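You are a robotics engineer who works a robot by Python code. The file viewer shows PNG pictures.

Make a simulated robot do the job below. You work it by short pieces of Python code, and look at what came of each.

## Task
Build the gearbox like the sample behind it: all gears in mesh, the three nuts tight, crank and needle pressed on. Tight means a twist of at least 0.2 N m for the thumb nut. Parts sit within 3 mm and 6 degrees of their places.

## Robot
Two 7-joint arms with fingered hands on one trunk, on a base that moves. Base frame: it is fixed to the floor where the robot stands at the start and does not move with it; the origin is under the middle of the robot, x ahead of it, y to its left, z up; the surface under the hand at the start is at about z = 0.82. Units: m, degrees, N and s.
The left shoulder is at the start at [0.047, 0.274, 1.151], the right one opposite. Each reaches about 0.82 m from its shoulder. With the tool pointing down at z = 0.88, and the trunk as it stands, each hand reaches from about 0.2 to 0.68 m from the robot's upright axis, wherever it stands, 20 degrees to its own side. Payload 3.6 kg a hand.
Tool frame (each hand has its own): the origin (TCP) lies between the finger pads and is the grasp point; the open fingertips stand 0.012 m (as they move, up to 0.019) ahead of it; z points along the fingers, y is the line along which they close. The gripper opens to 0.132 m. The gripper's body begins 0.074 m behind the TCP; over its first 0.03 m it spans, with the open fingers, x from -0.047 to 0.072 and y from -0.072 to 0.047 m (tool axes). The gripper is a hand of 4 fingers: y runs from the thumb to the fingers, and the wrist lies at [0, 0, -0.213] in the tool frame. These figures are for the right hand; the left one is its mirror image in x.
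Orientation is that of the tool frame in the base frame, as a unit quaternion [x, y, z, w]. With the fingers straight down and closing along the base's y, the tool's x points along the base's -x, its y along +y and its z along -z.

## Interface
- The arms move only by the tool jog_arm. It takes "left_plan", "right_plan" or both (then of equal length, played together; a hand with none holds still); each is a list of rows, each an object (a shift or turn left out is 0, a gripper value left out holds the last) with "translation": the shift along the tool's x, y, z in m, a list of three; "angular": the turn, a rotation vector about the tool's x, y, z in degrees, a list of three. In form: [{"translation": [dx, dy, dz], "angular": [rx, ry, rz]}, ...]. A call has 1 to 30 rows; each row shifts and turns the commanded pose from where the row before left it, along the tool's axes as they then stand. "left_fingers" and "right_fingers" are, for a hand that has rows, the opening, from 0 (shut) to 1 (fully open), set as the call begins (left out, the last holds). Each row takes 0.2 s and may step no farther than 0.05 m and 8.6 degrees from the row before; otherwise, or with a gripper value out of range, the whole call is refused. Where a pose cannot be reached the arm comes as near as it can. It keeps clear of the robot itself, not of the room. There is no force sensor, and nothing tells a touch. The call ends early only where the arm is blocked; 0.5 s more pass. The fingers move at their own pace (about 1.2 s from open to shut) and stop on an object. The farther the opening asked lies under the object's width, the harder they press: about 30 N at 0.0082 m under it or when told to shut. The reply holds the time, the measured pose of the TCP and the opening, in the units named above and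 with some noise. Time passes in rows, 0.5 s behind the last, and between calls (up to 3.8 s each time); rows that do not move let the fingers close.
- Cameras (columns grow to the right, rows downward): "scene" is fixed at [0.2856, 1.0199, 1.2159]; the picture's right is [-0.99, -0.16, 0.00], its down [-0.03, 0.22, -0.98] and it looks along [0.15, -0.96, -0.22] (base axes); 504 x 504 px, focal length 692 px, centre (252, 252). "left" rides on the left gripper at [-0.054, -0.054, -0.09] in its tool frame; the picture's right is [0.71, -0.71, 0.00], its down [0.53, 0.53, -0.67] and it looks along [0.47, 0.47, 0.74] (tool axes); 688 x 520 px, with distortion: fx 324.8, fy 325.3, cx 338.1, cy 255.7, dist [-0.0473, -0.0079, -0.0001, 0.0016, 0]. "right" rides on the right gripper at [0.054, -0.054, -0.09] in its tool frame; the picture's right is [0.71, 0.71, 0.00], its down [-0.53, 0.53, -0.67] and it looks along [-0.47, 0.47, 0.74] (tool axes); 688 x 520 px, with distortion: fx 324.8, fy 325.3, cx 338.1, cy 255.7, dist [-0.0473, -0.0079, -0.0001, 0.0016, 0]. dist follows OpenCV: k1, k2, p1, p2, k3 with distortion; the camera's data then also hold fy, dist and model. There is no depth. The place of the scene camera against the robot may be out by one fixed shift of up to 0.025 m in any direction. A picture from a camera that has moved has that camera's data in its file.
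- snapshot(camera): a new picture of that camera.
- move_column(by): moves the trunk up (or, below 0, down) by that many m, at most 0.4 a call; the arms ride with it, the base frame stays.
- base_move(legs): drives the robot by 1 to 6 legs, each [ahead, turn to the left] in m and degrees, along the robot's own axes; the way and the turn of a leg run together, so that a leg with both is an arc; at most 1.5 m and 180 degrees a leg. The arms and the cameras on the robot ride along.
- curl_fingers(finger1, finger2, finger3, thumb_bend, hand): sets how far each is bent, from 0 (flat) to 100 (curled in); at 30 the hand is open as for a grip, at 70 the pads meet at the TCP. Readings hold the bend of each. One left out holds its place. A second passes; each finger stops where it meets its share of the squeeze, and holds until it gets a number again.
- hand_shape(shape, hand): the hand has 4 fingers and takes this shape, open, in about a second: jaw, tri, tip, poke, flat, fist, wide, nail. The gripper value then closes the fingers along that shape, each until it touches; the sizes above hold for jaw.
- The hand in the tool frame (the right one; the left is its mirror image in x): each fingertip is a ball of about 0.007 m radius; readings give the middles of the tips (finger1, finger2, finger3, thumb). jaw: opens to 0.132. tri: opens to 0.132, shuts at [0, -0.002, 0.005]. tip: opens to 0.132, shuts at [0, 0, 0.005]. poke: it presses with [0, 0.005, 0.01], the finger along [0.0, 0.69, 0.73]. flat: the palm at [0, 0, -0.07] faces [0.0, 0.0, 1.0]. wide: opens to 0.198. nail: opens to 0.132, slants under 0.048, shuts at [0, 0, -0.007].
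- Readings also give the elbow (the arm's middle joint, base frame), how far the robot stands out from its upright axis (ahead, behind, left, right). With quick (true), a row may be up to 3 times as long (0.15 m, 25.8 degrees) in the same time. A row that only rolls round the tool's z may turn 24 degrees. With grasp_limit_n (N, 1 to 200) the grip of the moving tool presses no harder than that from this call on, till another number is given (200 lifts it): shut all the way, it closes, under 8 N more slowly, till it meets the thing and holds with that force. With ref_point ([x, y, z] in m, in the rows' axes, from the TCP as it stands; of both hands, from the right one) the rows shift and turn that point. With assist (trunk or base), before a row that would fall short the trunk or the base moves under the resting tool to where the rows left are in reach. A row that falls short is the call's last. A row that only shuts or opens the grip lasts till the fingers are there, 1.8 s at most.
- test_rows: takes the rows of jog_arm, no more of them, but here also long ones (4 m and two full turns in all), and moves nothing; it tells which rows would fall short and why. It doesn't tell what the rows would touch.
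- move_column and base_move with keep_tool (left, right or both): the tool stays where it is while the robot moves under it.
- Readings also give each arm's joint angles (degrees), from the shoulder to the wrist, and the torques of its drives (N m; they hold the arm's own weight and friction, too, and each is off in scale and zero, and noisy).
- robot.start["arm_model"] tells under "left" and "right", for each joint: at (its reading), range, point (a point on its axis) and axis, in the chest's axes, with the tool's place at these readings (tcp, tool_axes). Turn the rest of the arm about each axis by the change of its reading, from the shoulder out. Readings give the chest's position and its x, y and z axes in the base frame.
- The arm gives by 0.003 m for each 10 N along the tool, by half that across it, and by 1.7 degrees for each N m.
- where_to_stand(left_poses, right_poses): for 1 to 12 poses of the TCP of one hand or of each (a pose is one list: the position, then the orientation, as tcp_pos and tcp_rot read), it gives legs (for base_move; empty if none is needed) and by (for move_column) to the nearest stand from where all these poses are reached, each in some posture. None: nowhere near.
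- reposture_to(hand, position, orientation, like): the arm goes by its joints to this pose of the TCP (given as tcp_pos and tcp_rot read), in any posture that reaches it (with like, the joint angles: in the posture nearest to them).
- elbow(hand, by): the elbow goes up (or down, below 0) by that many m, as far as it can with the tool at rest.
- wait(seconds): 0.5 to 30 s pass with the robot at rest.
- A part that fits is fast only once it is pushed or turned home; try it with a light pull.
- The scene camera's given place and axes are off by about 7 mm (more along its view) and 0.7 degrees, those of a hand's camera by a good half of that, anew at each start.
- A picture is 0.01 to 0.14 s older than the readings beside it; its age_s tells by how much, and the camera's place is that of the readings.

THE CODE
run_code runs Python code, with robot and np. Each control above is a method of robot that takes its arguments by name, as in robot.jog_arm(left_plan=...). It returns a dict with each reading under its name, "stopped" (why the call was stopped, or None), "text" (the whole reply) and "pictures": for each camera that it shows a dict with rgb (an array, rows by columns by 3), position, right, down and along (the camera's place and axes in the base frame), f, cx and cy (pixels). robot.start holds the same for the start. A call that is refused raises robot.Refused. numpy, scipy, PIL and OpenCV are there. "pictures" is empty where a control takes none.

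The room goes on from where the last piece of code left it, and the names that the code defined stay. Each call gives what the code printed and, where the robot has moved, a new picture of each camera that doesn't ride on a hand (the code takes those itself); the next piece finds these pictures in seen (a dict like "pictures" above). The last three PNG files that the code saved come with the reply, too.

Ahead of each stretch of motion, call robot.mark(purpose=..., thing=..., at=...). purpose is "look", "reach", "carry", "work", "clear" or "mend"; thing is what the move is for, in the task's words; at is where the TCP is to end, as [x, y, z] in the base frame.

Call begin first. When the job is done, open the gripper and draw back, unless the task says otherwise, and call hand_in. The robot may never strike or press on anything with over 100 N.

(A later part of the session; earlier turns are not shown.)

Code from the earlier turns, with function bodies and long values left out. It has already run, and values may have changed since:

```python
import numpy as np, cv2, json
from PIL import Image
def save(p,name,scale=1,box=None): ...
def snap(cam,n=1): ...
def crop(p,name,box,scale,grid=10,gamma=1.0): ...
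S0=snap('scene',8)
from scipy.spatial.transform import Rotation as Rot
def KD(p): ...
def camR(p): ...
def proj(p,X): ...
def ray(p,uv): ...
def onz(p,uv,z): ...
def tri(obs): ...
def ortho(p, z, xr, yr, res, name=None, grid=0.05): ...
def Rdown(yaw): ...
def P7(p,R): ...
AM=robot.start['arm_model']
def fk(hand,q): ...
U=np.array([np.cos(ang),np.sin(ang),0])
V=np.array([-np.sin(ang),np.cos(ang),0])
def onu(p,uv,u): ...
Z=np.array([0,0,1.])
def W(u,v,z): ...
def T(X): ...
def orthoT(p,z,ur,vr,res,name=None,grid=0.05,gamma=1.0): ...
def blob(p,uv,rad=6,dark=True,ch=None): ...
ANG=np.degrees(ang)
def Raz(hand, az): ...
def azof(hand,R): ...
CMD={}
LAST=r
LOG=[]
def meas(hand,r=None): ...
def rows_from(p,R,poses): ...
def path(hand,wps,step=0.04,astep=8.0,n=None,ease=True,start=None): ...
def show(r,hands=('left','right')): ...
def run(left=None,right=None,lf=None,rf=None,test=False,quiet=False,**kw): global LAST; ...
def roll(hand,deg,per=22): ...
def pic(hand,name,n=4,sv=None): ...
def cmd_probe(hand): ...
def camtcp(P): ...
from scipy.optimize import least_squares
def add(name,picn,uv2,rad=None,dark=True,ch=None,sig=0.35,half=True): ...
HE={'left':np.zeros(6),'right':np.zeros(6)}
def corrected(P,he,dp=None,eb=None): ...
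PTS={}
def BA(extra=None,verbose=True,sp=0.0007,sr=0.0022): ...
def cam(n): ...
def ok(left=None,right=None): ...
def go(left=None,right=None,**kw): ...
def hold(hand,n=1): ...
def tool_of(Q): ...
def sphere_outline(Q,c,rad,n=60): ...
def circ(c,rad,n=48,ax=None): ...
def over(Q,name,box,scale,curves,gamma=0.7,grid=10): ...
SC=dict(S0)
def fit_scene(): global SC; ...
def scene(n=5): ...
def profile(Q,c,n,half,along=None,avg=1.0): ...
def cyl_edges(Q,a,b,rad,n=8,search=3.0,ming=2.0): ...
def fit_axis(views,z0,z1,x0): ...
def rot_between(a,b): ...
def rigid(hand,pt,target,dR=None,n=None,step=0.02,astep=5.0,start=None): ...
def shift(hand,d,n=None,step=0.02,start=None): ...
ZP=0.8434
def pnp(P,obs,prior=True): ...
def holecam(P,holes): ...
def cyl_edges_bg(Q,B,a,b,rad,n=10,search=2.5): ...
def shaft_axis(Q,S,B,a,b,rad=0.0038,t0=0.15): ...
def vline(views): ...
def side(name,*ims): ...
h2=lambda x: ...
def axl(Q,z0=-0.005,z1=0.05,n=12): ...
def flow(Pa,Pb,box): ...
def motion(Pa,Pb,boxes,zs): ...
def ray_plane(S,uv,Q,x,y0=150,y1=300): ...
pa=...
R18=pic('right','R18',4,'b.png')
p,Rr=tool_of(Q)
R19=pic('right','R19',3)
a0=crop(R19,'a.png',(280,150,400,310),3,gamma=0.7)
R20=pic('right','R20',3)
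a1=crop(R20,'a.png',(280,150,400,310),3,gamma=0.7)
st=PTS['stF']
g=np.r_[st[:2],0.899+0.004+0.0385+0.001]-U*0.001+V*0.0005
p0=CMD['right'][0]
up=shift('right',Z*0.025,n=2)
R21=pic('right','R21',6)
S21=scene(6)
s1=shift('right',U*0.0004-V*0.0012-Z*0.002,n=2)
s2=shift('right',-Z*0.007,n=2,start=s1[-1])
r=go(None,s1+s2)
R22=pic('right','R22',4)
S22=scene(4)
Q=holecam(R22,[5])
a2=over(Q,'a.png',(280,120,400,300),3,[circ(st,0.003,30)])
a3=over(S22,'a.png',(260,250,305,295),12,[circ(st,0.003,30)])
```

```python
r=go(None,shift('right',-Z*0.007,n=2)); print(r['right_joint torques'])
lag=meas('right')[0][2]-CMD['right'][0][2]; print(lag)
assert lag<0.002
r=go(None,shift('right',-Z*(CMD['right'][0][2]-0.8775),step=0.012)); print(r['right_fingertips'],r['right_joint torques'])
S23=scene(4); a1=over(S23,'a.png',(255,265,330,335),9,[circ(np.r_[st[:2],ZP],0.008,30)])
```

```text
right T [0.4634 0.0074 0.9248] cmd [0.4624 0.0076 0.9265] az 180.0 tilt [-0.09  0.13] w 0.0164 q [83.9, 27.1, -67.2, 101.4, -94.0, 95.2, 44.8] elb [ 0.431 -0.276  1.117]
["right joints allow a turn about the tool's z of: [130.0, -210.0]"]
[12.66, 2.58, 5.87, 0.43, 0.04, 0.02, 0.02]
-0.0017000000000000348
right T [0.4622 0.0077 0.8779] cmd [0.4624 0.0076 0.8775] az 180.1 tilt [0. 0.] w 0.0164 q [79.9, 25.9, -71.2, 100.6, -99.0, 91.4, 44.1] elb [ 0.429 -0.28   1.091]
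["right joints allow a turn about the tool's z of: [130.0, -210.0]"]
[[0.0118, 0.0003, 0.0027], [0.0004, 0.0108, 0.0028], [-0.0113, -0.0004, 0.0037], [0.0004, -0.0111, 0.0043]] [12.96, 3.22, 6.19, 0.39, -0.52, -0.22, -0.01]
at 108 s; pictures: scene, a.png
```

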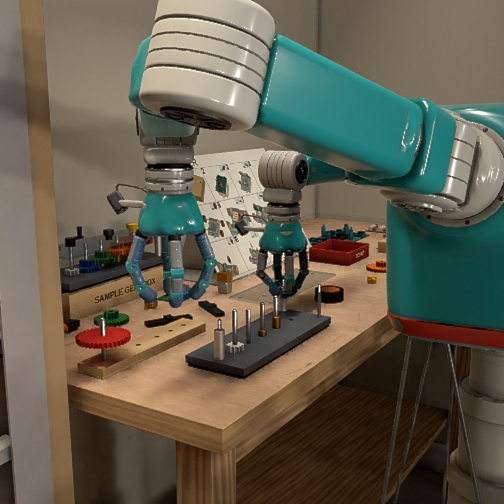

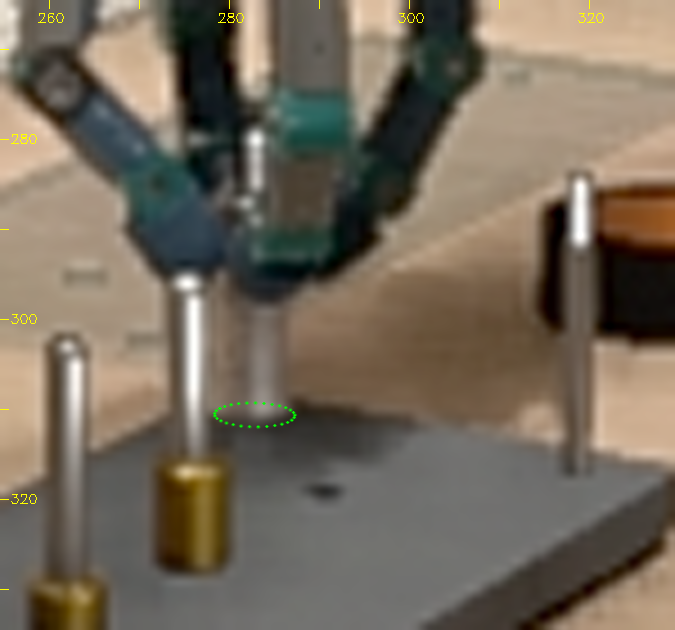

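```python
robot.mark(purpose='clear',thing='pillar',at=(CMD['right'][0]+Z*0.06).tolist())
s1=shift('right',Z*0.0005,n=2); s2=shift('right',Z*0.06,n=3,start=s1[-1])
r=go(None,s1+s2,rf=0.34)
Q=cam('R4')
PTS['blue']=onz(Q,(404,349.3),0.846); print('blue',T(PTS['blue']))
print('corner',T(onz(Q,h2((603,822)),0.826)),'crank hub',T(onz(Q,(423.5,260.5),0.842)),'poster corner',T(onz(Q,(443,239.5),0.828)),'motors',T(onz(Q,[(441,302),(471,319)],0.826)))
X,e=tri([(SC,(263.5,147.5)),(cam('R4'),h2((1376,950)))]); print(T(X),e)
print('poster top',onu(SC,(263.5,147.5),0.83),onu(SC,(163.5,158.5),0.83),onu(SC,(263.5,147.5),0.86),onu(SC,(163.5,158.5),0.86))
print(r['robot x, y, heading'],r['chest position'],r['chest axes'],r['stands out'])
for hand in ('right','left'):
  for az in (0,90,180,270):
    ps=[P7(np.r_[PTS['blue'][:2],z],Raz(hand,az)) for z in (0.84,0.92)]
    t=robot.where_to_stand(**{hand+'_poses':ps}); print(hand,az,t['text'].replace('\n',' '))
```

```text
right T [0.4635 0.0072 0.936 ] cmd [0.4624 0.0076 0.938 ] az 180.1 tilt [0. 0.] w 0.0445 q [85.0, 27.5, -66.6, 101.4, -92.8, 95.8, 44.8] elb [ 0.432 -0.28   1.122]
["right joints allow a turn about the tool's z of: [130.0, -210.0]"]
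blue [ 0.8386 -0.7162  0.846 ]
corner [ 0.9247 -1.0573  0.826 ] crank hub [ 0.6894 -0.5853  0.842 ] poster corner [ 0.6877 -0.552   0.828 ] motors [[ 0.7962 -0.6162  0.826 ]
 [ 0.8669 -0.6008  0.826 ]]
[ 0.7824 -0.4602  1.0977] [array([-0.1, -1.3]), array([-1.9, -4. ])]
poster top [ 0.83   -0.5414  1.088 ] [ 0.83   -0.1202  1.0889] [ 0.86   -0.5922  1.084 ] [ 0.86   -0.1576  1.0849]
[0.0769, 0.0, -22.5] [0.0876, -0.0043, 1.123] [[0.9231, -0.3826, -0.0388], [0.3829, 0.9238, 0.0], [0.0358, -0.0148, 0.9992]] [0.498, 0.25, 0.638, 0.368]
right 0 legs: [[0.0, -82.9], [0.6047, 0.0], [0.0, 172.9]] by: 0.0
right 90 legs: [[0.0, -82.9], [0.6047, 0.0], [0.0, 172.9]] by: 0.0
right 180 legs: [[0.0, -82.9], [0.6047, 0.0], [0.0, 172.9]] by: 0.0
right 270 legs: [[0.0, -82.9], [0.6047, 0.0], [0.0, 172.9]] by: 0.0
left 0 legs: [[0.0, -81.9], [0.5303, 0.0], [0.0, -8.1]] by: 0.0
left 90 legs: [[0.0, -80.5], [0.4562, 0.0], [0.0, -9.5]] by: 0.0
left 180 legs: [[0.0, -80.5], [0.4562, 0.0], [0.0, -9.5]] by: 0.0
left 270 legs: [[0.0, -80.5], [0.4562, 0.0], [0.0, -9.5]] by: 0.0
at 111 s; pictures: scene
```

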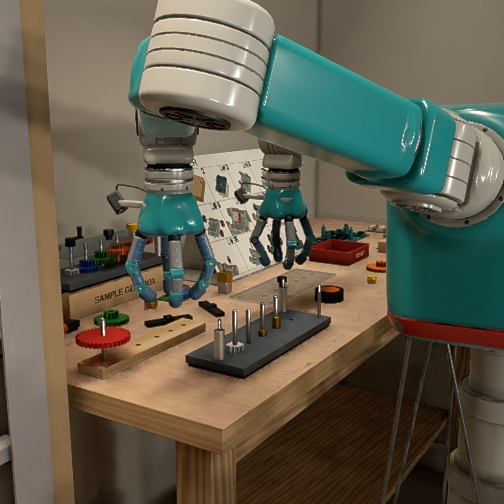

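```python
print('floor R2',T(onz(cam('R2'),[h2((503,632)),h2((530,718)),h2((600,780)),h2((860,790)),h2((1025,375))],0.0)))
print('floor L4',T(onz(cam('L4'),[h2((118,678)),h2((715,675))],0.0)))
print('floor L2',T(onz(cam('L2'),[h2((1295,640)),h2((860,840)),h2((1280,790))],0.0)))
CH0=np.array([0.0100,0.0005,1.123]); PITCH=0.0388
def chest(ub,vb,th,dz=0):
    Rz=Rot.from_euler('z',th+ANG,degrees=True); return W(ub,vb,0)+Rz.apply(CH0)+Z*dz,Rz*Rot.from_rotvec([0,PITCH,0])
def ik(hand,p,R,ch,q0,welb=None):
    rg=np.array(AM[hand]['range']); c,Rc=ch
    pt=Rc.inv().apply(p-c); Rt=(Rc.inv()*R).as_matrix()
    def f(q):
        pp,RR,pts=fk(hand,q); return np.r_[(pp-pt)*1000,Rot.from_matrix(RR@Rt.T).as_rotvec()*200,(q-q0)*0.002]
    s=least_squares(f,np.clip(q0,rg[:,0]+1e-3,rg[:,1]-1e-3),bounds=(rg[:,0],rg[:,1])); pp,RR,pts=fk(hand,s.x)
    return s.x,np.abs(s.fun[:6]).max(),T(Rc.apply(pts[3])+c)
q=np.array(r['right_joint angles']); ch=chest(0.071,-0.57,90)
for (u,v,z,az) in [(0.09,-0.18,0.94,270),(0.3,-0.2,0.97,270),(0.5,-0.3,0.99,270),(0.62,-0.5,0.99,270),(0.7,-0.68,0.97,270),(0.8386,-0.716,0.92,270),(0.8386,-0.716,0.84,270)]:
    q,e,el=ik('right',W(u,v,z),Raz('right',az),ch,q); print(q.round(0),round(e,2),el.round(2))
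```

```text
floor R2 [[-0.9843  0.1325  0.    ]
 [-1.4414  0.1245  0.    ]
 [-1.8782 -0.0737  0.    ]
 [-1.9599 -1.0709  0.    ]
 [-0.1574 -1.0531  0.    ]]
floor L4 [[-0.9886  2.0164  0.    ]
 [-0.9881  0.1291  0.    ]]
floor L2 [[-0.9977  2.0426  0.    ]
 [ 0.4876  3.1893  0.    ]
 [-1.3727  3.2788  0.    ]]
[ 85.  27. -66. 101. -92.  96.  45.] 0.0 [ 0.38 -0.21  1.12]
[ 74.  66. -57. 125. -84.  96.  31.] 0.0 [ 0.57 -0.3   1.15]
[  4.  79.  23. 133. -81. 115.  -1.] 0.0 [ 0.66 -0.51  1.08]
[-58.  53.  81. 135. -82. 115. -47.] 0.0 [ 0.58 -0.76  1.08]
[-66.  31.  88. 115. -96. 115. -94.] 1.08 [ 0.48 -0.83  1.06]
[ -62.   48.   79.   74. -107.  103. -116.] 0.0 [ 0.56 -0.78  1.08]
[ -55.   44.   71.   72. -112.   95. -118.] 0.0 [ 0.56 -0.77  1.04]
at 111 s; pictures: none, as the robot has not moved
```

```python
def basepose(r=None):
    x,y,hd=(r or LAST)['robot x, y, heading']; return np.array([x,y,0.]),hd
def drive(legs,**kw):
    global LAST
    p0,h0=basepose(); r=robot.base_move(legs=legs,**kw); LAST=r; p1,h1=basepose()
    Rz=Rot.from_euler('z',h1-h0,degrees=True)
    for h in CMD:
        if kw.get('keep_tool') in (h,'both'): continue
        p,R=CMD[h]; CMD[h]=(p1+Rz.apply(p-p0),Rz*R)
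    print('base',T(p1)[:2],round(h1-ANG,1),'t',r['t']); show(r); return r
robot.mark(purpose='reach',thing='blue gear',at=np.r_[PTS['blue'][:2],0.84].tolist())
r=drive([[0,90],[-0.70,0]])
for h in ('left','right'):
    p,Rr=cmd_probe(h); print(h,T(p),azof(h,Rr))
```

```text
base [ 0.075  -0.6768] 88.4 t 118.8
left T [-0.2738 -0.3296  0.9745] cmd [-0.2745 -0.3265  0.975 ] az 268.3 tilt [ 0.11 -0.02] w 0.0396 q [95.2, 97.1, -89.5, 130.8, -76.5, 78.9, 5.7] elb [-0.477 -0.524  1.237]
right T [ 0.11   -0.2862  0.9349] cmd [ 0.1094 -0.2862  0.938 ] az 268.1 tilt [-0.1  -0.06] w 0.0446 q [85.0, 27.3, -66.6, 101.2, -92.8, 95.8, 44.9] elb [ 0.396 -0.326  1.12 ]
left [-0.2738 -0.3287  0.9744] 270.02232781639634
right [ 0.1103 -0.2868  0.9343] 268.24699045401684
at 119 s; pictures: scene
```

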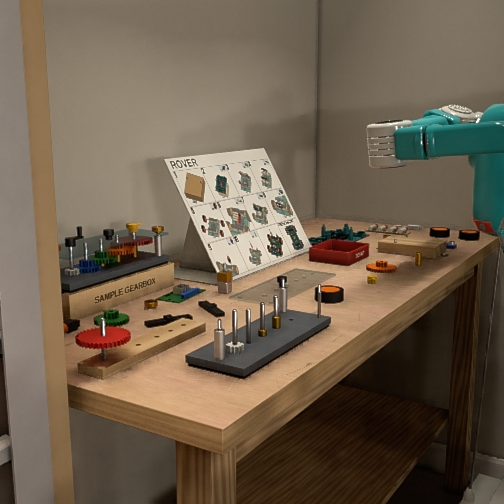

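```python
CMD['right']=(W(0.1100,-0.2864,0.9352),Raz('right',268.2))
g=np.r_[PTS['blue'][:2],0.895]-U*0.004
pa=path('right',[(W(0.35,-0.29,0.925),268),(W(0.56,-0.40,0.92),268),(W(0.68,-0.62,0.925),268),(W(0.79,-0.705,0.92),270),(g,270)],step=0.045)
print(len(pa)); print(robot.test_rows(right_plan=rows_from(*CMD['right'],pa))['text'])
```

```text
22
right hand would fall short: row 16, 17, 18, 19 (row 16: joint 2 at its end (1 is at the shoulder); short by 0.022 m and 0.0 degrees; another posture of the arm reaches the last pose; with assist the robot looks for a place from which the rows are in reach)
right fingertips at the last pose, as now bent (base frame): [[0.521, -0.972, 0.889], [0.506, -1.009, 0.889], [0.468, -0.994, 0.889], [0.484, -0.956, 0.889]]
at 119 s; pictures: scene
```

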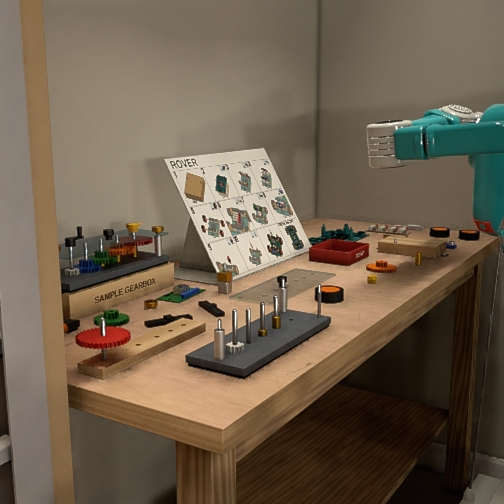

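```python
for wps in ([(W(0.35,-0.27,0.925),268),(W(0.62,-0.38,0.92),272),(W(0.70,-0.57,0.92),282),(W(0.775,-0.675,0.915),285),(g,285)],
            [(W(0.35,-0.27,0.925),268),(W(0.62,-0.38,0.92),272),(W(0.71,-0.56,0.92),290),(W(0.80,-0.66,0.915),300),(g,300)],
            [(W(0.35,-0.27,0.925),268),(W(0.62,-0.38,0.92),268),(W(0.70,-0.57,0.91),270),(W(0.76,-0.68,0.90),270),(g,270)]):
    pa=path('right',wps,step=0.045); t=robot.test_rows(right_plan=rows_from(*CMD['right'],pa+shift('right',-Z*0.055+U*0.004,start=pa[-1],step=0.03)))
    print(len(pa),t['text'].split('\n')[0])
```

```text
23 every row is in reach
23 every row is in reach
23 every row is in reach
at 119 s; pictures: scene
```

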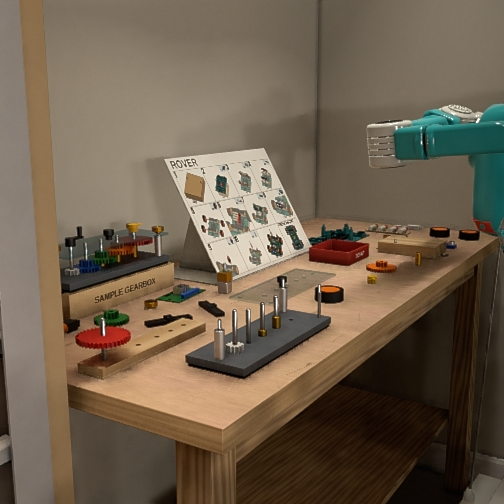

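```python
pa=path('right',[(W(0.35,-0.27,0.925),268),(W(0.62,-0.38,0.92),272),(W(0.70,-0.57,0.92),282),(W(0.775,-0.675,0.915),285),(g,285)],step=0.045)
r=go(None,pa,rf=0.36)
R23=pic('right','R23',6,'b.png'); Q=corrected(R23,HE['right']); p,Rr=tool_of(Q); print(T(p))
a1=over(Q,'a.png',(260,110,430,280),6,[axl(Q,0.0,0.07,15),circ(PTS['blue'],0.0042),circ(PTS['blue'],0.014),circ(PTS['blue']-Z*0.012,0.028,90)]);
```

```text
right T [ 0.8352 -0.7166  0.8936] cmd [ 0.8346 -0.7162  0.895 ] az 284.9 tilt [-0.16  0.01] w 0.0473 q [60.8, 138.4, -124.6, 83.8, -41.4, 51.3, -132.1] elb [ 0.603 -0.772  1.271]
["right joints allow a turn about the tool's z of: [350.0, -50.0]"]
[ 0.8365 -0.7156  0.8954]
at 124 s; pictures: scene, b.png, a.png
```

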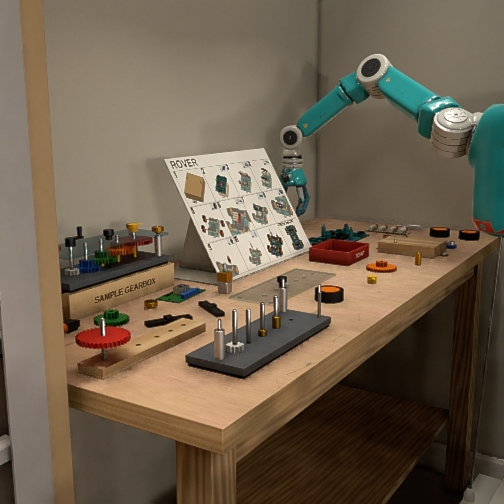

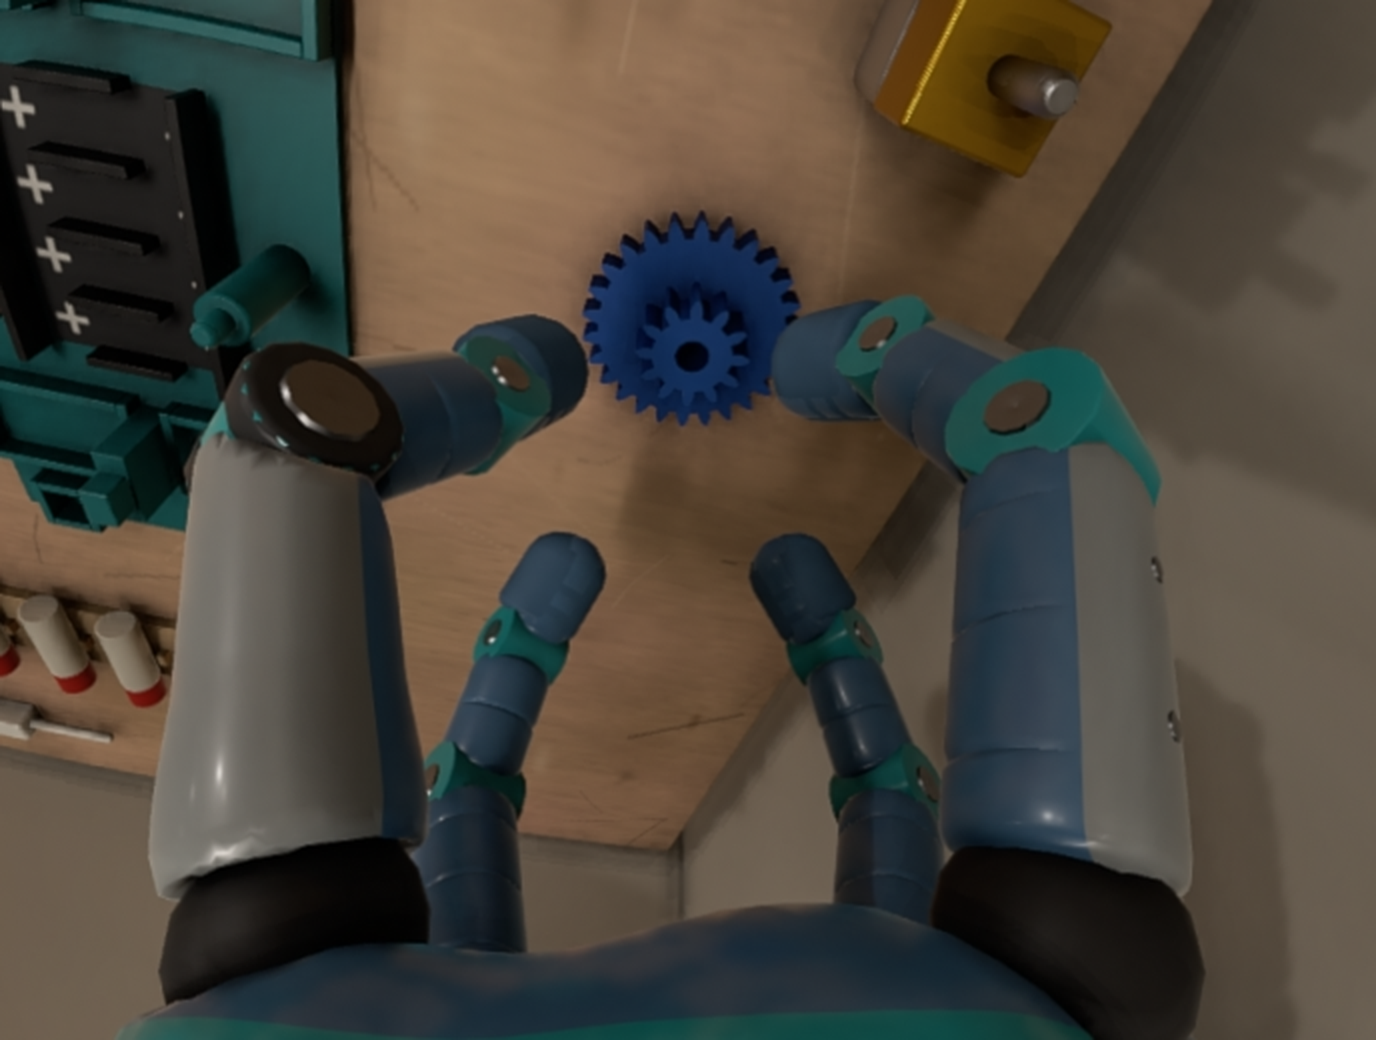

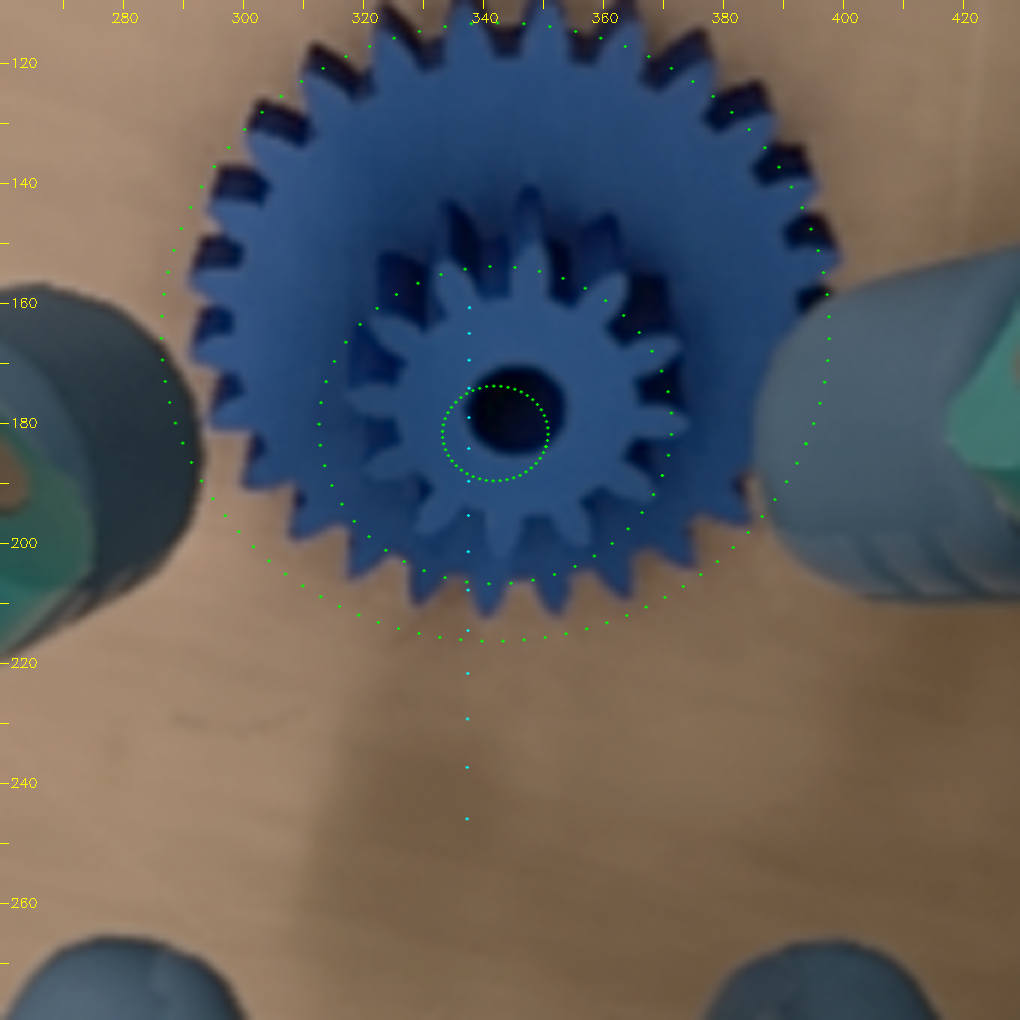

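```python
def gearpts(c,N,r,ph,ax=None):
    ax=Z if ax is None else ax/np.linalg.norm(ax); a=np.cross(V,ax); a/=np.linalg.norm(a); b=np.cross(ax,a)
    t=np.radians(ph)+2*np.pi*np.arange(N)/N; return c+r*(np.cos(t)[:,None]*a+np.sin(t)[:,None]*b)
def fit_tips(Q,c0,N,r0,tips,zfix=None):
    tips=np.array(tips,float); X=onz(Q,tips,c0[2])-c0; an=np.arctan2(X@V,X@U); ph0=np.degrees(np.angle(np.exp(1j*N*an).mean())/N)
    k=np.round((np.degrees(an)-ph0)/(360/N)).astype(int)%N
    def f(x): return (proj(Q,gearpts(np.r_[x[:2],c0[2]],N,x[2],x[3]*1000)[k])-tips).ravel()
    s=least_squares(f,np.r_[c0[:2],r0,ph0/1000],x_scale=1e-3); return np.r_[s.x[:2],c0[2]],s.x[2],s.x[3]*1000,s.fun.std()
pt=[(347.7,151),(363,154.8),(372.5,166),(374.3,180.3),(368.2,192.7),(356.7,200.6),(342.6,202.6),(329.3,198),(320.3,188.3),(317,175.3),(320.8,162.3),(332.8,152.7)]
bt=[(294,144),(291.3,156.3),(291.3,168.8),(294.3,180.8),(299.8,190.8),(307.8,199.3),(317.6,205.8),(328.6,210.3),(340.4,212.4),(352.2,212),(364,209),(375,204),(384.3,196.3),(399.3,152.3),(395.3,140.3),(388.5,129.5),(378.5,120),(300.8,132.5),(310.3,122.5)]
for z in (0.843,0.846):
    c,rr,ph,e=fit_tips(Q,np.r_[PTS['blue'][:2],z],12,0.014,pt); print(T(c),rr,ph,e)
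for z in (0.832,0.834,0.836):
    c,rr,ph,e=fit_tips(Q,np.r_[PTS['blue'][:2],z],26,0.028,bt); print(T(c),rr,ph,e)
X,e=tri([(Q,(345.3,177.7)),(cam('R4'),(404,349.3))]); print(T(X),e)
# pinion tooth height and big gear thickness from the tooth that faces the camera
c,rr,ph,e=fit_tips(Q,np.r_[PTS['blue'][:2],0.846],12,0.014,pt); tp=onz(Q,(347.7,151),0.846)
for dz in (0.008,0.01,0.012): print(dz,proj(Q,tp-Z*dz))
```

```text
[ 0.8401 -0.7152  0.843 ] 0.013935497146056101 10.426621017230001 0.35239163611030877
[ 0.8396 -0.7137  0.846 ] 0.013641898724143797 10.42662101249722 0.35239163611039176
[ 0.84   -0.7148  0.832 ] 0.027697766062216758 3.4990927600320747 0.21640456101279676
[ 0.8397 -0.7139  0.834 ] 0.027336632434435657 3.499092760617831 0.21640456101540076
[ 0.8396 -0.7152  0.836 ] 0.026892115684195785 -4.264563604631481 3.293955053154556
[ 0.8395 -0.7155  0.845 ] [array([-1.1,  2.3]), array([ 0.6, -0.4])]
0.008 [[347.4006 143.915 ]]
0.01 [[347.3295 142.2338]]
0.012 [[347.2598 140.5864]]
at 124 s; pictures: none, as the robot has not moved
```

```python
p0=CMD['right'][0]
r=go(None,path('right',[(p0+U*0.0032+V*0.001-Z*0.03,281),(p0+U*0.0032+V*0.001-Z*0.051,280.5)],step=0.02),rf=0.32)
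R24=pic('right','R24',4); Q=corrected(R24,HE['right']); p,Rr=tool_of(Q); print(T(p))
a1=over(Q,'a.png',(250,150,430,320),5,[axl(Q,0.0,0.012,4),circ(np.r_[p[:2],0.8425],0.0042),circ(np.r_[p[:2],0.8425],0.014)]);
```

```text
right T [ 0.8387 -0.714   0.8432] cmd [ 0.8378 -0.7152  0.844 ] az 280.7 tilt [-0.25 -0.06] w 0.042 q [67.0, 131.9, -136.8, 80.8, -36.2, 44.3, -131.2] elb [ 0.626 -0.751  1.248]
["right joints allow a turn about the tool's z of: [340.0, -50.0]"]
[ 0.8383 -0.7145  0.8444]
at 125 s; pictures: scene, a.png
```

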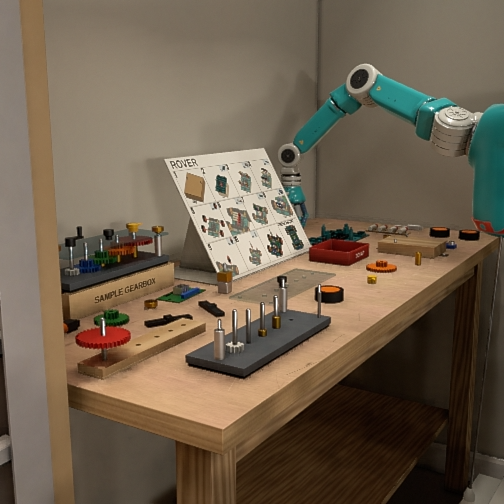

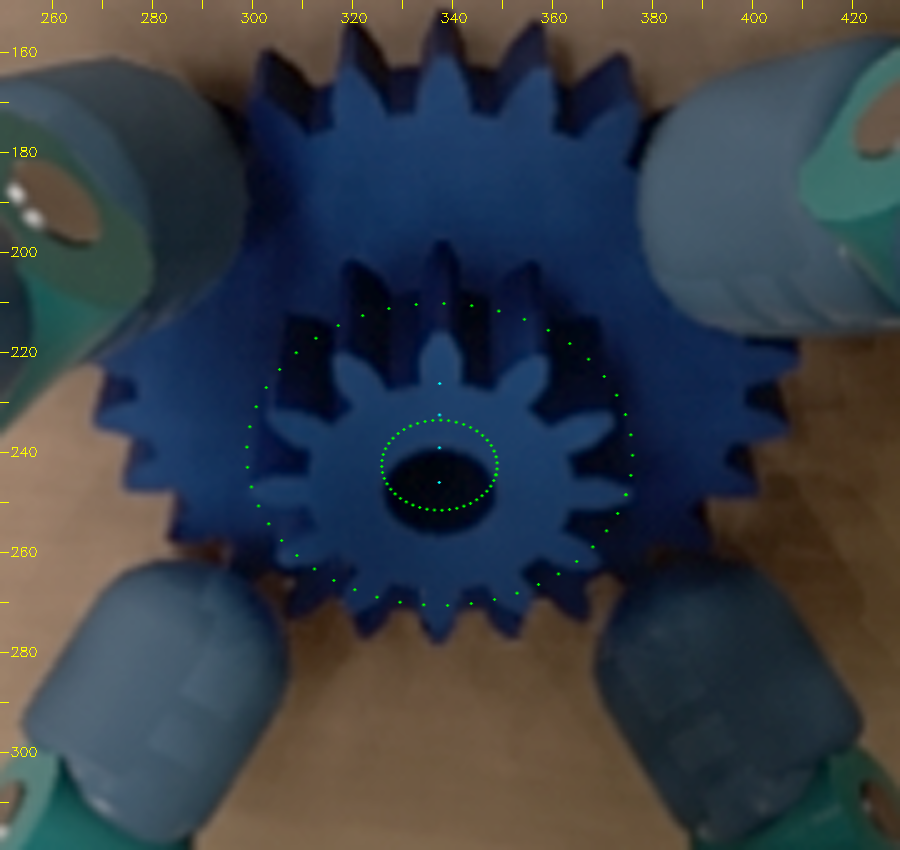

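```python
def lookdir(hand):
    a=np.radians(azof(hand,CMD[hand][1])); return U*np.cos(a)+V*np.sin(a)
r=go(None,shift('right',lookdir('right')*0.0011-Z*0.0008),quiet=True)
r=run(None,hold('right',1),rf=0.0228/0.132); print(r['right_fingertips'],r['right_grip_width'])
R25=pic('right','R25',3); a0=crop(R25,'a.png',(250,150,430,320),3,gamma=0.6)
robot.mark(purpose='carry',thing='blue gear',at=np.r_[PTS['h2'][:2],0.862].tolist())
r=go(None,shift('right',Z*0.03,n=3)); print(r['right_fingertips'],r['right_grip_width'])
R26=pic('right','R26',4); a1=crop(R26,'a.png',(250,130,430,320),4,gamma=0.6); side('a.png',a0,a1)
```

```text
right T [ 0.839  -0.7163  0.8427] cmd [ 0.838  -0.7163  0.8432] az 280.7 tilt [-0.25 -0.06] w 0.0243 q [67.2, 132.0, -137.2, 80.8, -36.1, 44.1, -131.5] elb [ 0.629 -0.752  1.249]
["right joints allow a turn about the tool's z of: [340.0, -50.0]"]
[[0.0169, -0.0007, 0.0038], [0.0003, 0.017, 0.0039], [-0.0175, -0.0004, 0.0044], [-0.0001, -0.0172, 0.0048]] 0.0243
right T [ 0.8386 -0.716   0.8727] cmd [ 0.838  -0.7163  0.8732] az 280.7 tilt [-0.25 -0.06] w 0.0247 q [62.2, 135.4, -129.2, 82.4, -38.5, 48.1, -129.7] elb [ 0.613 -0.765  1.263]
["right joints allow a turn about the tool's z of: [340.0, -50.0]"]
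[[0.0169, -0.0007, 0.0038], [0.0004, 0.0186, 0.0043], [-0.0178, -0.0005, 0.0042], [-0.0001, -0.0172, 0.0048]] 0.0247
at 128 s; pictures: scene, a.png
```

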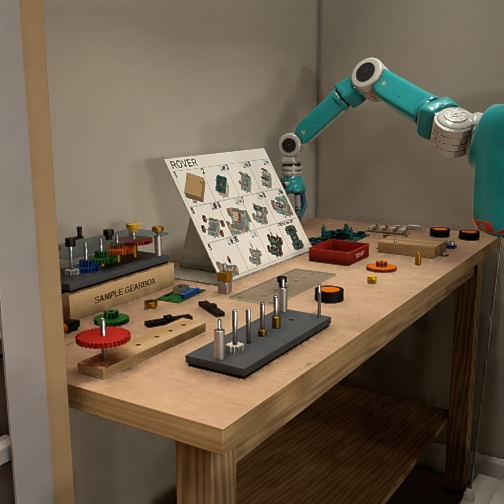

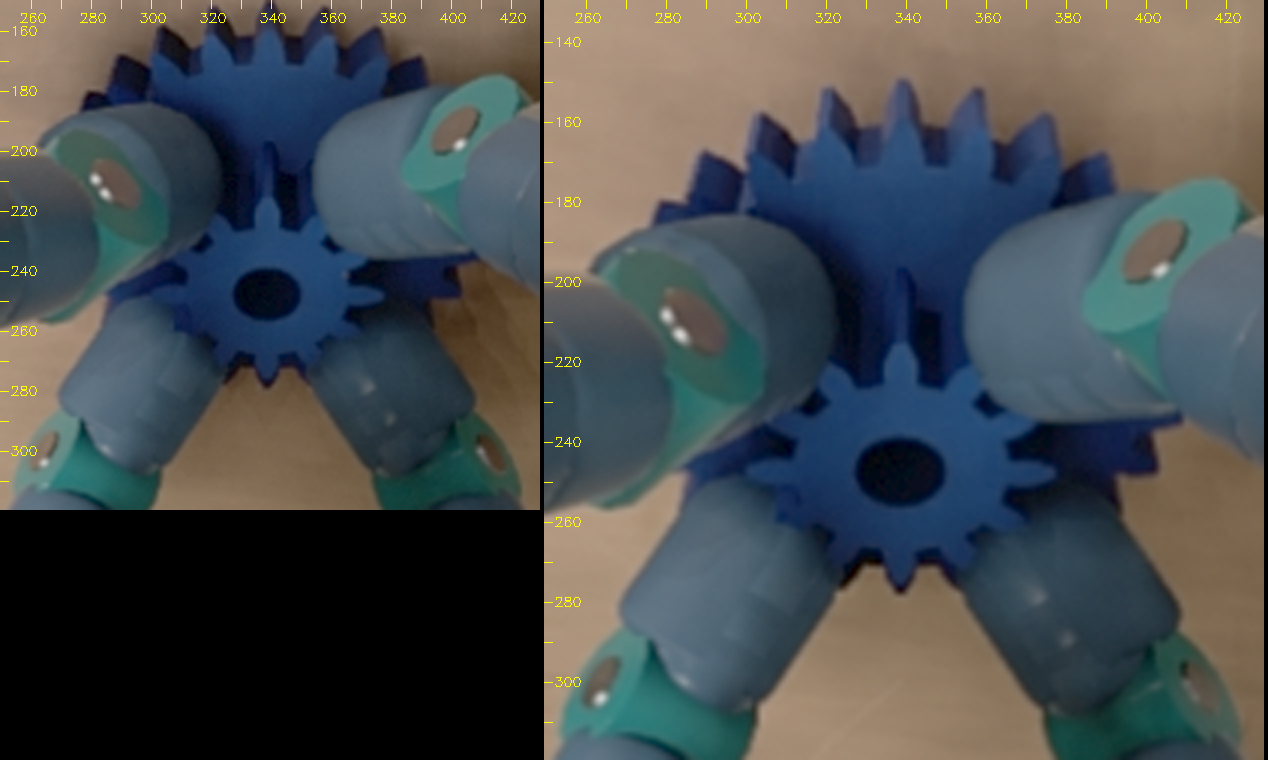

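```python
p0=CMD['right'][0]
pa=path('right',[(p0+Z*0.035-U*0.012,281),(W(0.775,-0.675,0.925),280),(W(0.70,-0.57,0.93),262),(W(0.60,-0.39,0.94),218),(W(0.415,-0.28,0.948),178.4)],step=0.042)
r=go(None,pa); print(r['right_fingertips'])
R27=pic('right','R27',2); a0=crop(R27,'a.png',(250,130,430,320),2,gamma=0.6)
assert abs(r['right_grip_width']-0.0247)<0.003
r=drive([[0.46,0]]); print(r['right_fingertips'])
R28=pic('right','R28',4,'b.png')
```

```text
right T [ 0.414  -0.2802  0.9481] cmd [ 0.415 -0.28   0.948] az 178.5 tilt [-0.07  0.25] w 0.0215 q [-49.7, 146.5, 42.5, 109.4, -58.1, 56.3, 84.0] elb [ 0.544 -0.494  1.307]
["right joints allow a turn about the tool's z of: [80.0, -260.0]"]
[[0.0104, -0.0004, 0.0016], [-0.0004, 0.0117, 0.0023], [-0.0103, -0.0008, 0.0023], [-0.0001, -0.0119, 0.0027]]
Traceback (most recent call last):
  File "code77", line 6, in <module>
    assert abs(r['right_grip_width']-0.0247)<0.003
           ^^^^^^^^^^^^^^^^^^^^^^^^^^^^^^^^^^^^^^^
AssertionError
at 133 s; pictures: scene, a.png
```

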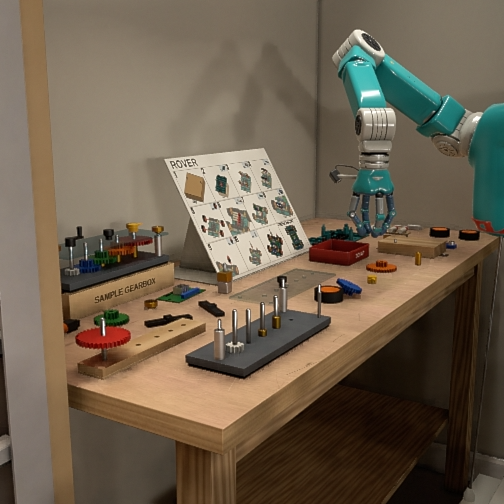

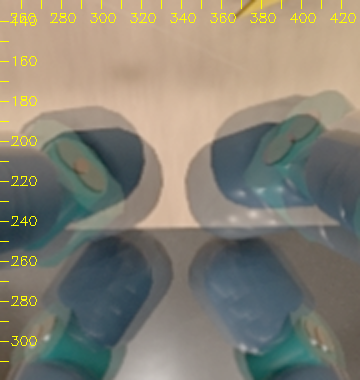

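```python
S30=scene(6); R28=pic('right','R28',4,'b.png')
a1=crop(S30,'a.png',(290,235,440,320),7,gamma=0.8); a2=crop(S0,'a.png',(290,235,440,320),7,gamma=0.8); Image.fromarray(np.vstack([a1,a2])).save('a.png')
```

```text
at 133 s; pictures: b.png, a.png
```

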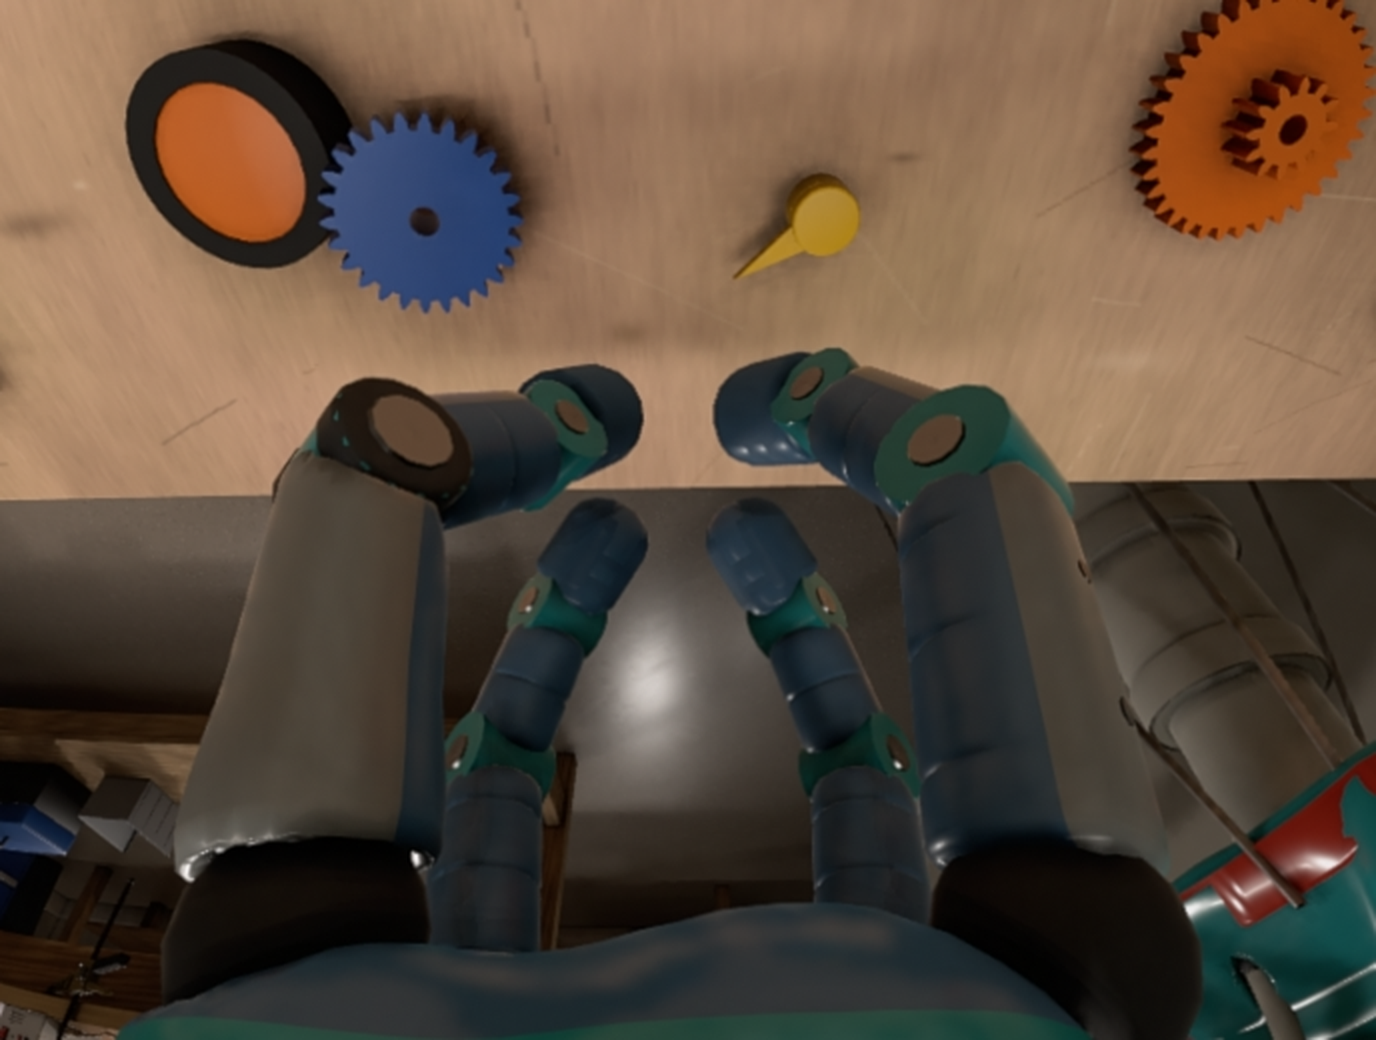

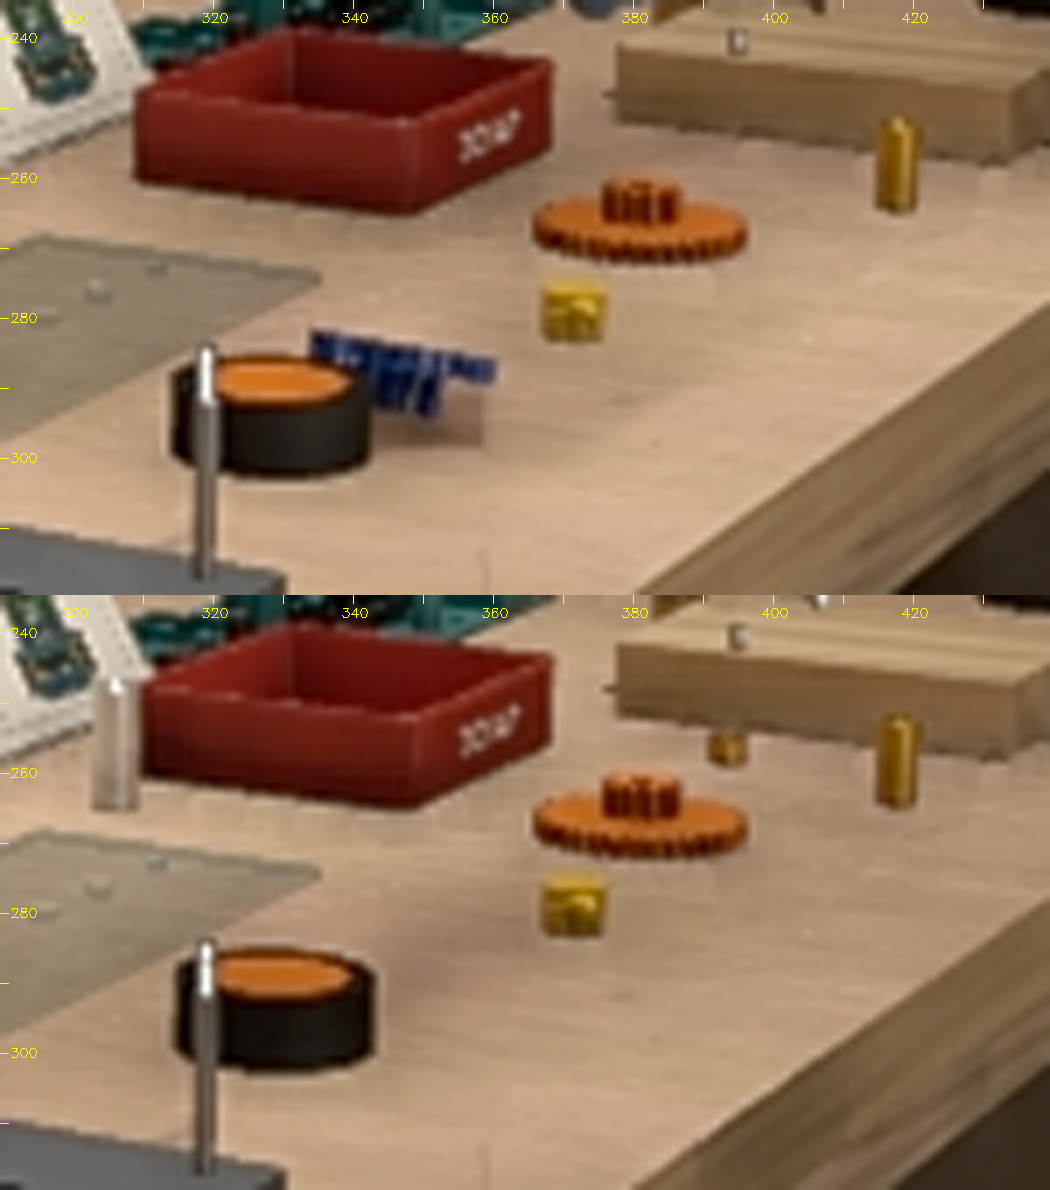

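```python
X,e=tri([(cam('L2'),h2((512,632))),(cam('R0'),(321.3,426.3)),(cam('L3'),h2((0,131)))]); print(T(X),e)
print(T(onz(cam('L2'),h2((512,632)),0.868)),T(onz(cam('R0'),(321.3,426.3),0.868)),T(onz(cam('L3'),h2((56,104)),0.825)))
PTS['pilB']=X
X,e=tri([(cam('R0'),(258.7,338.5)),(cam('R1'),(379.3,385)),(SC,(150,300.7))]); print('nut1',T(X),e); PTS['nut1']=X
print('green',T(PTS['green']),'nut2',T(PTS['nut2']))
print('servo',T(tri([(cam('L2'),h2((446,518))),(cam('R0'),(292,390))])[0]),'wheel2',T(onz(cam('R0'),(274,413),0.845)))
print(T(onz(corrected(R28,HE['right']),h2((424,221)),0.845)))
pa=path('right',[(W(0.50,-0.30,0.95),225)],step=0.04); 
print(robot.test_rows(right_plan=rows_from(*CMD['right'],pa))['text'])
pb=path('right',[(W(0.66,-0.27,0.87),225)],step=0.04,start=pa[-1]); print(robot.test_rows(right_plan=rows_from(*CMD['right'],pa+pb))['text'])
```

```text
[0.7339 0.3485 0.8722] [array([-0.3, -0.5]), array([1. , 0.1]), array([-1.6, -1.5])]
[0.7371 0.3547 0.868 ] [0.7402 0.3572 0.868 ] [0.7381 0.3573 0.825 ]
nut1 [0.7213 0.0676 0.8368] [array([-0.1,  0.1]), array([ 0.1, -0.5]), array([-0.2, -0.3])]
green [0.724  0.1725 0.8459] nut2 [0.6737 0.2591 0.8375]
servo [0.7529 0.2456 0.8352] wheel2 [0.8311 0.3088 0.845 ]
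[ 0.4326 -0.2083  0.845 ]
every row is in reach
right fingertips at the last pose, as now bent (base frame): [[0.363, -0.476, 0.944], [0.339, -0.486, 0.944], [0.329, -0.463, 0.944], [0.353, -0.453, 0.944]]
every row is in reach
right fingertips at the last pose, as now bent (base frame): [[0.522, -0.51, 0.864], [0.498, -0.52, 0.864], [0.489, -0.496, 0.864], [0.512, -0.487, 0.864]]
at 133 s; pictures: scene
```

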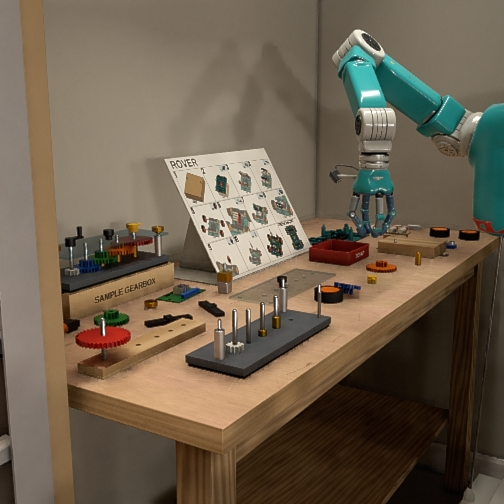

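```python
def chest_now():
    c=np.array(LAST['chest position']); A=np.array(LAST['chest axes']); a,s,b=np.linalg.svd(A); return c,Rot.from_matrix(a@b)
ch=chest_now(); qn=np.array(LAST['right_joint angles'])
pp,RR,pts=fk('right',qn); print(T(ch[1].apply(pp)+ch[0]))
for tgt in [W(0.52,-0.28,0.96),W(0.45,-0.25,0.97)]:
  for q0 in ([100,55,-85,100,-70,80,40],[120,45,-120,110,-60,60,40]):
    q,e,el=ik('right',tgt,Raz('right',180),ch,np.array(q0,float)); print(q.round(0),round(e,2),el.round(2))
    print([T(ch[1].apply(fk('right',qn+(q-qn)*t)[0])+ch[0]).round(2).tolist() for t in np.linspace(0,1,7)])
```

```text
[ 0.1547 -1.179   0.9599]
[168. -23. -90.  61. -14.  29.   5.] 189.69 [ 0.12 -0.71  1.3 ]
[[0.15, -1.18, 0.96], [0.11, -1.3, 1.12], [0.16, -1.33, 1.18], [0.33, -1.23, 1.28], [0.46, -0.9, 1.39], [0.42, -0.53, 1.3], [0.39, -0.42, 1.03]]
[168. -23. -90.  61. -14.  29.   5.] 189.7 [ 0.12 -0.71  1.3 ]
[[0.15, -1.18, 0.96], [0.11, -1.3, 1.11], [0.16, -1.33, 1.18], [0.33, -1.23, 1.28], [0.46, -0.9, 1.39], [0.42, -0.53, 1.3], [0.39, -0.42, 1.03]]
[170. -23. -83.  61. -18.  31.  12.] 170.59 [ 0.12 -0.71  1.31]
[[0.15, -1.18, 0.96], [0.12, -1.3, 1.12], [0.15, -1.33, 1.2], [0.32, -1.22, 1.31], [0.43, -0.89, 1.43], [0.38, -0.51, 1.34], [0.35, -0.39, 1.03]]
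[170. -23. -83.  61. -18.  31.  12.] 170.59 [ 0.12 -0.71  1.31]
[[0.15, -1.18, 0.96], [0.12, -1.3, 1.12], [0.15, -1.33, 1.2], [0.32, -1.22, 1.31], [0.43, -0.89, 1.43], [0.38, -0.51, 1.34], [0.35, -0.39, 1.03]]
at 133 s; pictures: none, as the robot has not moved
```

```python
def chest_now():
    c=np.array(LAST['chest position']); A=np.array(LAST['chest axes']).T; a,s,b=np.linalg.svd(A); return c,Rot.from_matrix(a@b)
ch=chest_now(); qn=np.array(LAST['right_joint angles'])
pp,RR,pts=fk('right',qn); print(T(ch[1].apply(pp)+ch[0]))
for tgt in [W(0.52,-0.28,0.96),W(0.45,-0.25,0.97)]:
  for q0 in ([100,55,-85,100,-70,80,40],[120,45,-120,110,-60,60,40]):
    q,e,el=ik('right',tgt,Raz('right',180),ch,np.array(q0,float)); print(q.round(0),round(e,2),el.round(2))
    print([T(ch[1].apply(fk('right',qn+(q-qn)*t)[0])+ch[0]).round(2).tolist() for t in np.linspace(0,1,7)])
```

```text
[ 0.4119 -0.2824  0.9494]
[ 93.  93. -94. 109. -76.  77.  75.] 0.0 [ 0.64 -0.54  1.23]
[[0.41, -0.28, 0.95], [0.52, -0.28, 1.01], [0.6, -0.31, 1.03], [0.62, -0.33, 1.01], [0.6, -0.32, 0.98], [0.56, -0.3, 0.96], [0.52, -0.28, 0.96]]
[ 127.   87. -139.  108.  -67.   64.   70.] 0.0 [ 0.61 -0.53  1.29]
[[0.41, -0.28, 0.95], [0.54, -0.29, 1.02], [0.62, -0.32, 1.02], [0.61, -0.32, 0.98], [0.56, -0.3, 0.94], [0.51, -0.29, 0.93], [0.52, -0.28, 0.96]]
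[ 96.  82. -93. 108. -75.  78.  85.] 0.0 [ 0.61 -0.48  1.23]
[[0.41, -0.28, 0.95], [0.53, -0.28, 1.01], [0.59, -0.31, 1.03], [0.6, -0.31, 1.0], [0.56, -0.29, 0.97], [0.49, -0.27, 0.96], [0.45, -0.25, 0.97]]
[ 129.   73. -139.  107.  -59.   58.   76.] 0.0 [ 0.56 -0.48  1.32]
[[0.41, -0.28, 0.95], [0.54, -0.29, 1.01], [0.6, -0.31, 1.01], [0.57, -0.3, 0.96], [0.49, -0.27, 0.93], [0.43, -0.26, 0.93], [0.45, -0.25, 0.97]]
at 133 s; pictures: none, as the robot has not moved
```

```python
robot.mark(purpose='reach',thing='pillar',at=np.r_[PTS['pilB'][:2],0.86].tolist())
tgt=W(0.52,-0.28,0.96); Rt=Raz('right',183)
r=robot.reposture_to(hand='right',position=tgt.tolist(),orientation=Rt.as_quat().tolist(),like=[93,93,-94,109,-76,77,75]); LAST=r; CMD['right']=(tgt,Rt); show(r,['right'])
assert np.linalg.norm(meas('right')[0]-tgt)<0.01
r=drive([[0.63,-5.0]])
```

```text
right T [ 0.5212 -0.2795  0.9606] cmd [ 0.52 -0.28  0.96] az 182.8 tilt [-0.11  0.02] w 0.0236 q [89.0, 93.6, -89.3, 109.9, -76.8, 78.6, 73.0] elb [ 0.641 -0.54   1.223]
base [ 0.1148 -0.0472] 84.2 t 142.5
left T [-0.2099  0.3216  0.9736] cmd [-0.2081  0.3277  0.975 ] az 264.4 tilt [0. 0.] w 0.0396 q [95.0, 97.0, -89.6, 130.8, -76.7, 78.7, 5.7] elb [-0.431  0.141  1.238]
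right T [0.5847 0.3185 0.9612] cmd [0.5876 0.3159 0.96  ] az 178.8 tilt [-0.22  0.05] w 0.0236 q [89.0, 93.5, -89.3, 109.8, -76.8, 78.6, 73.0] elb [0.686 0.051 1.224]
at 142 s; pictures: scene
```

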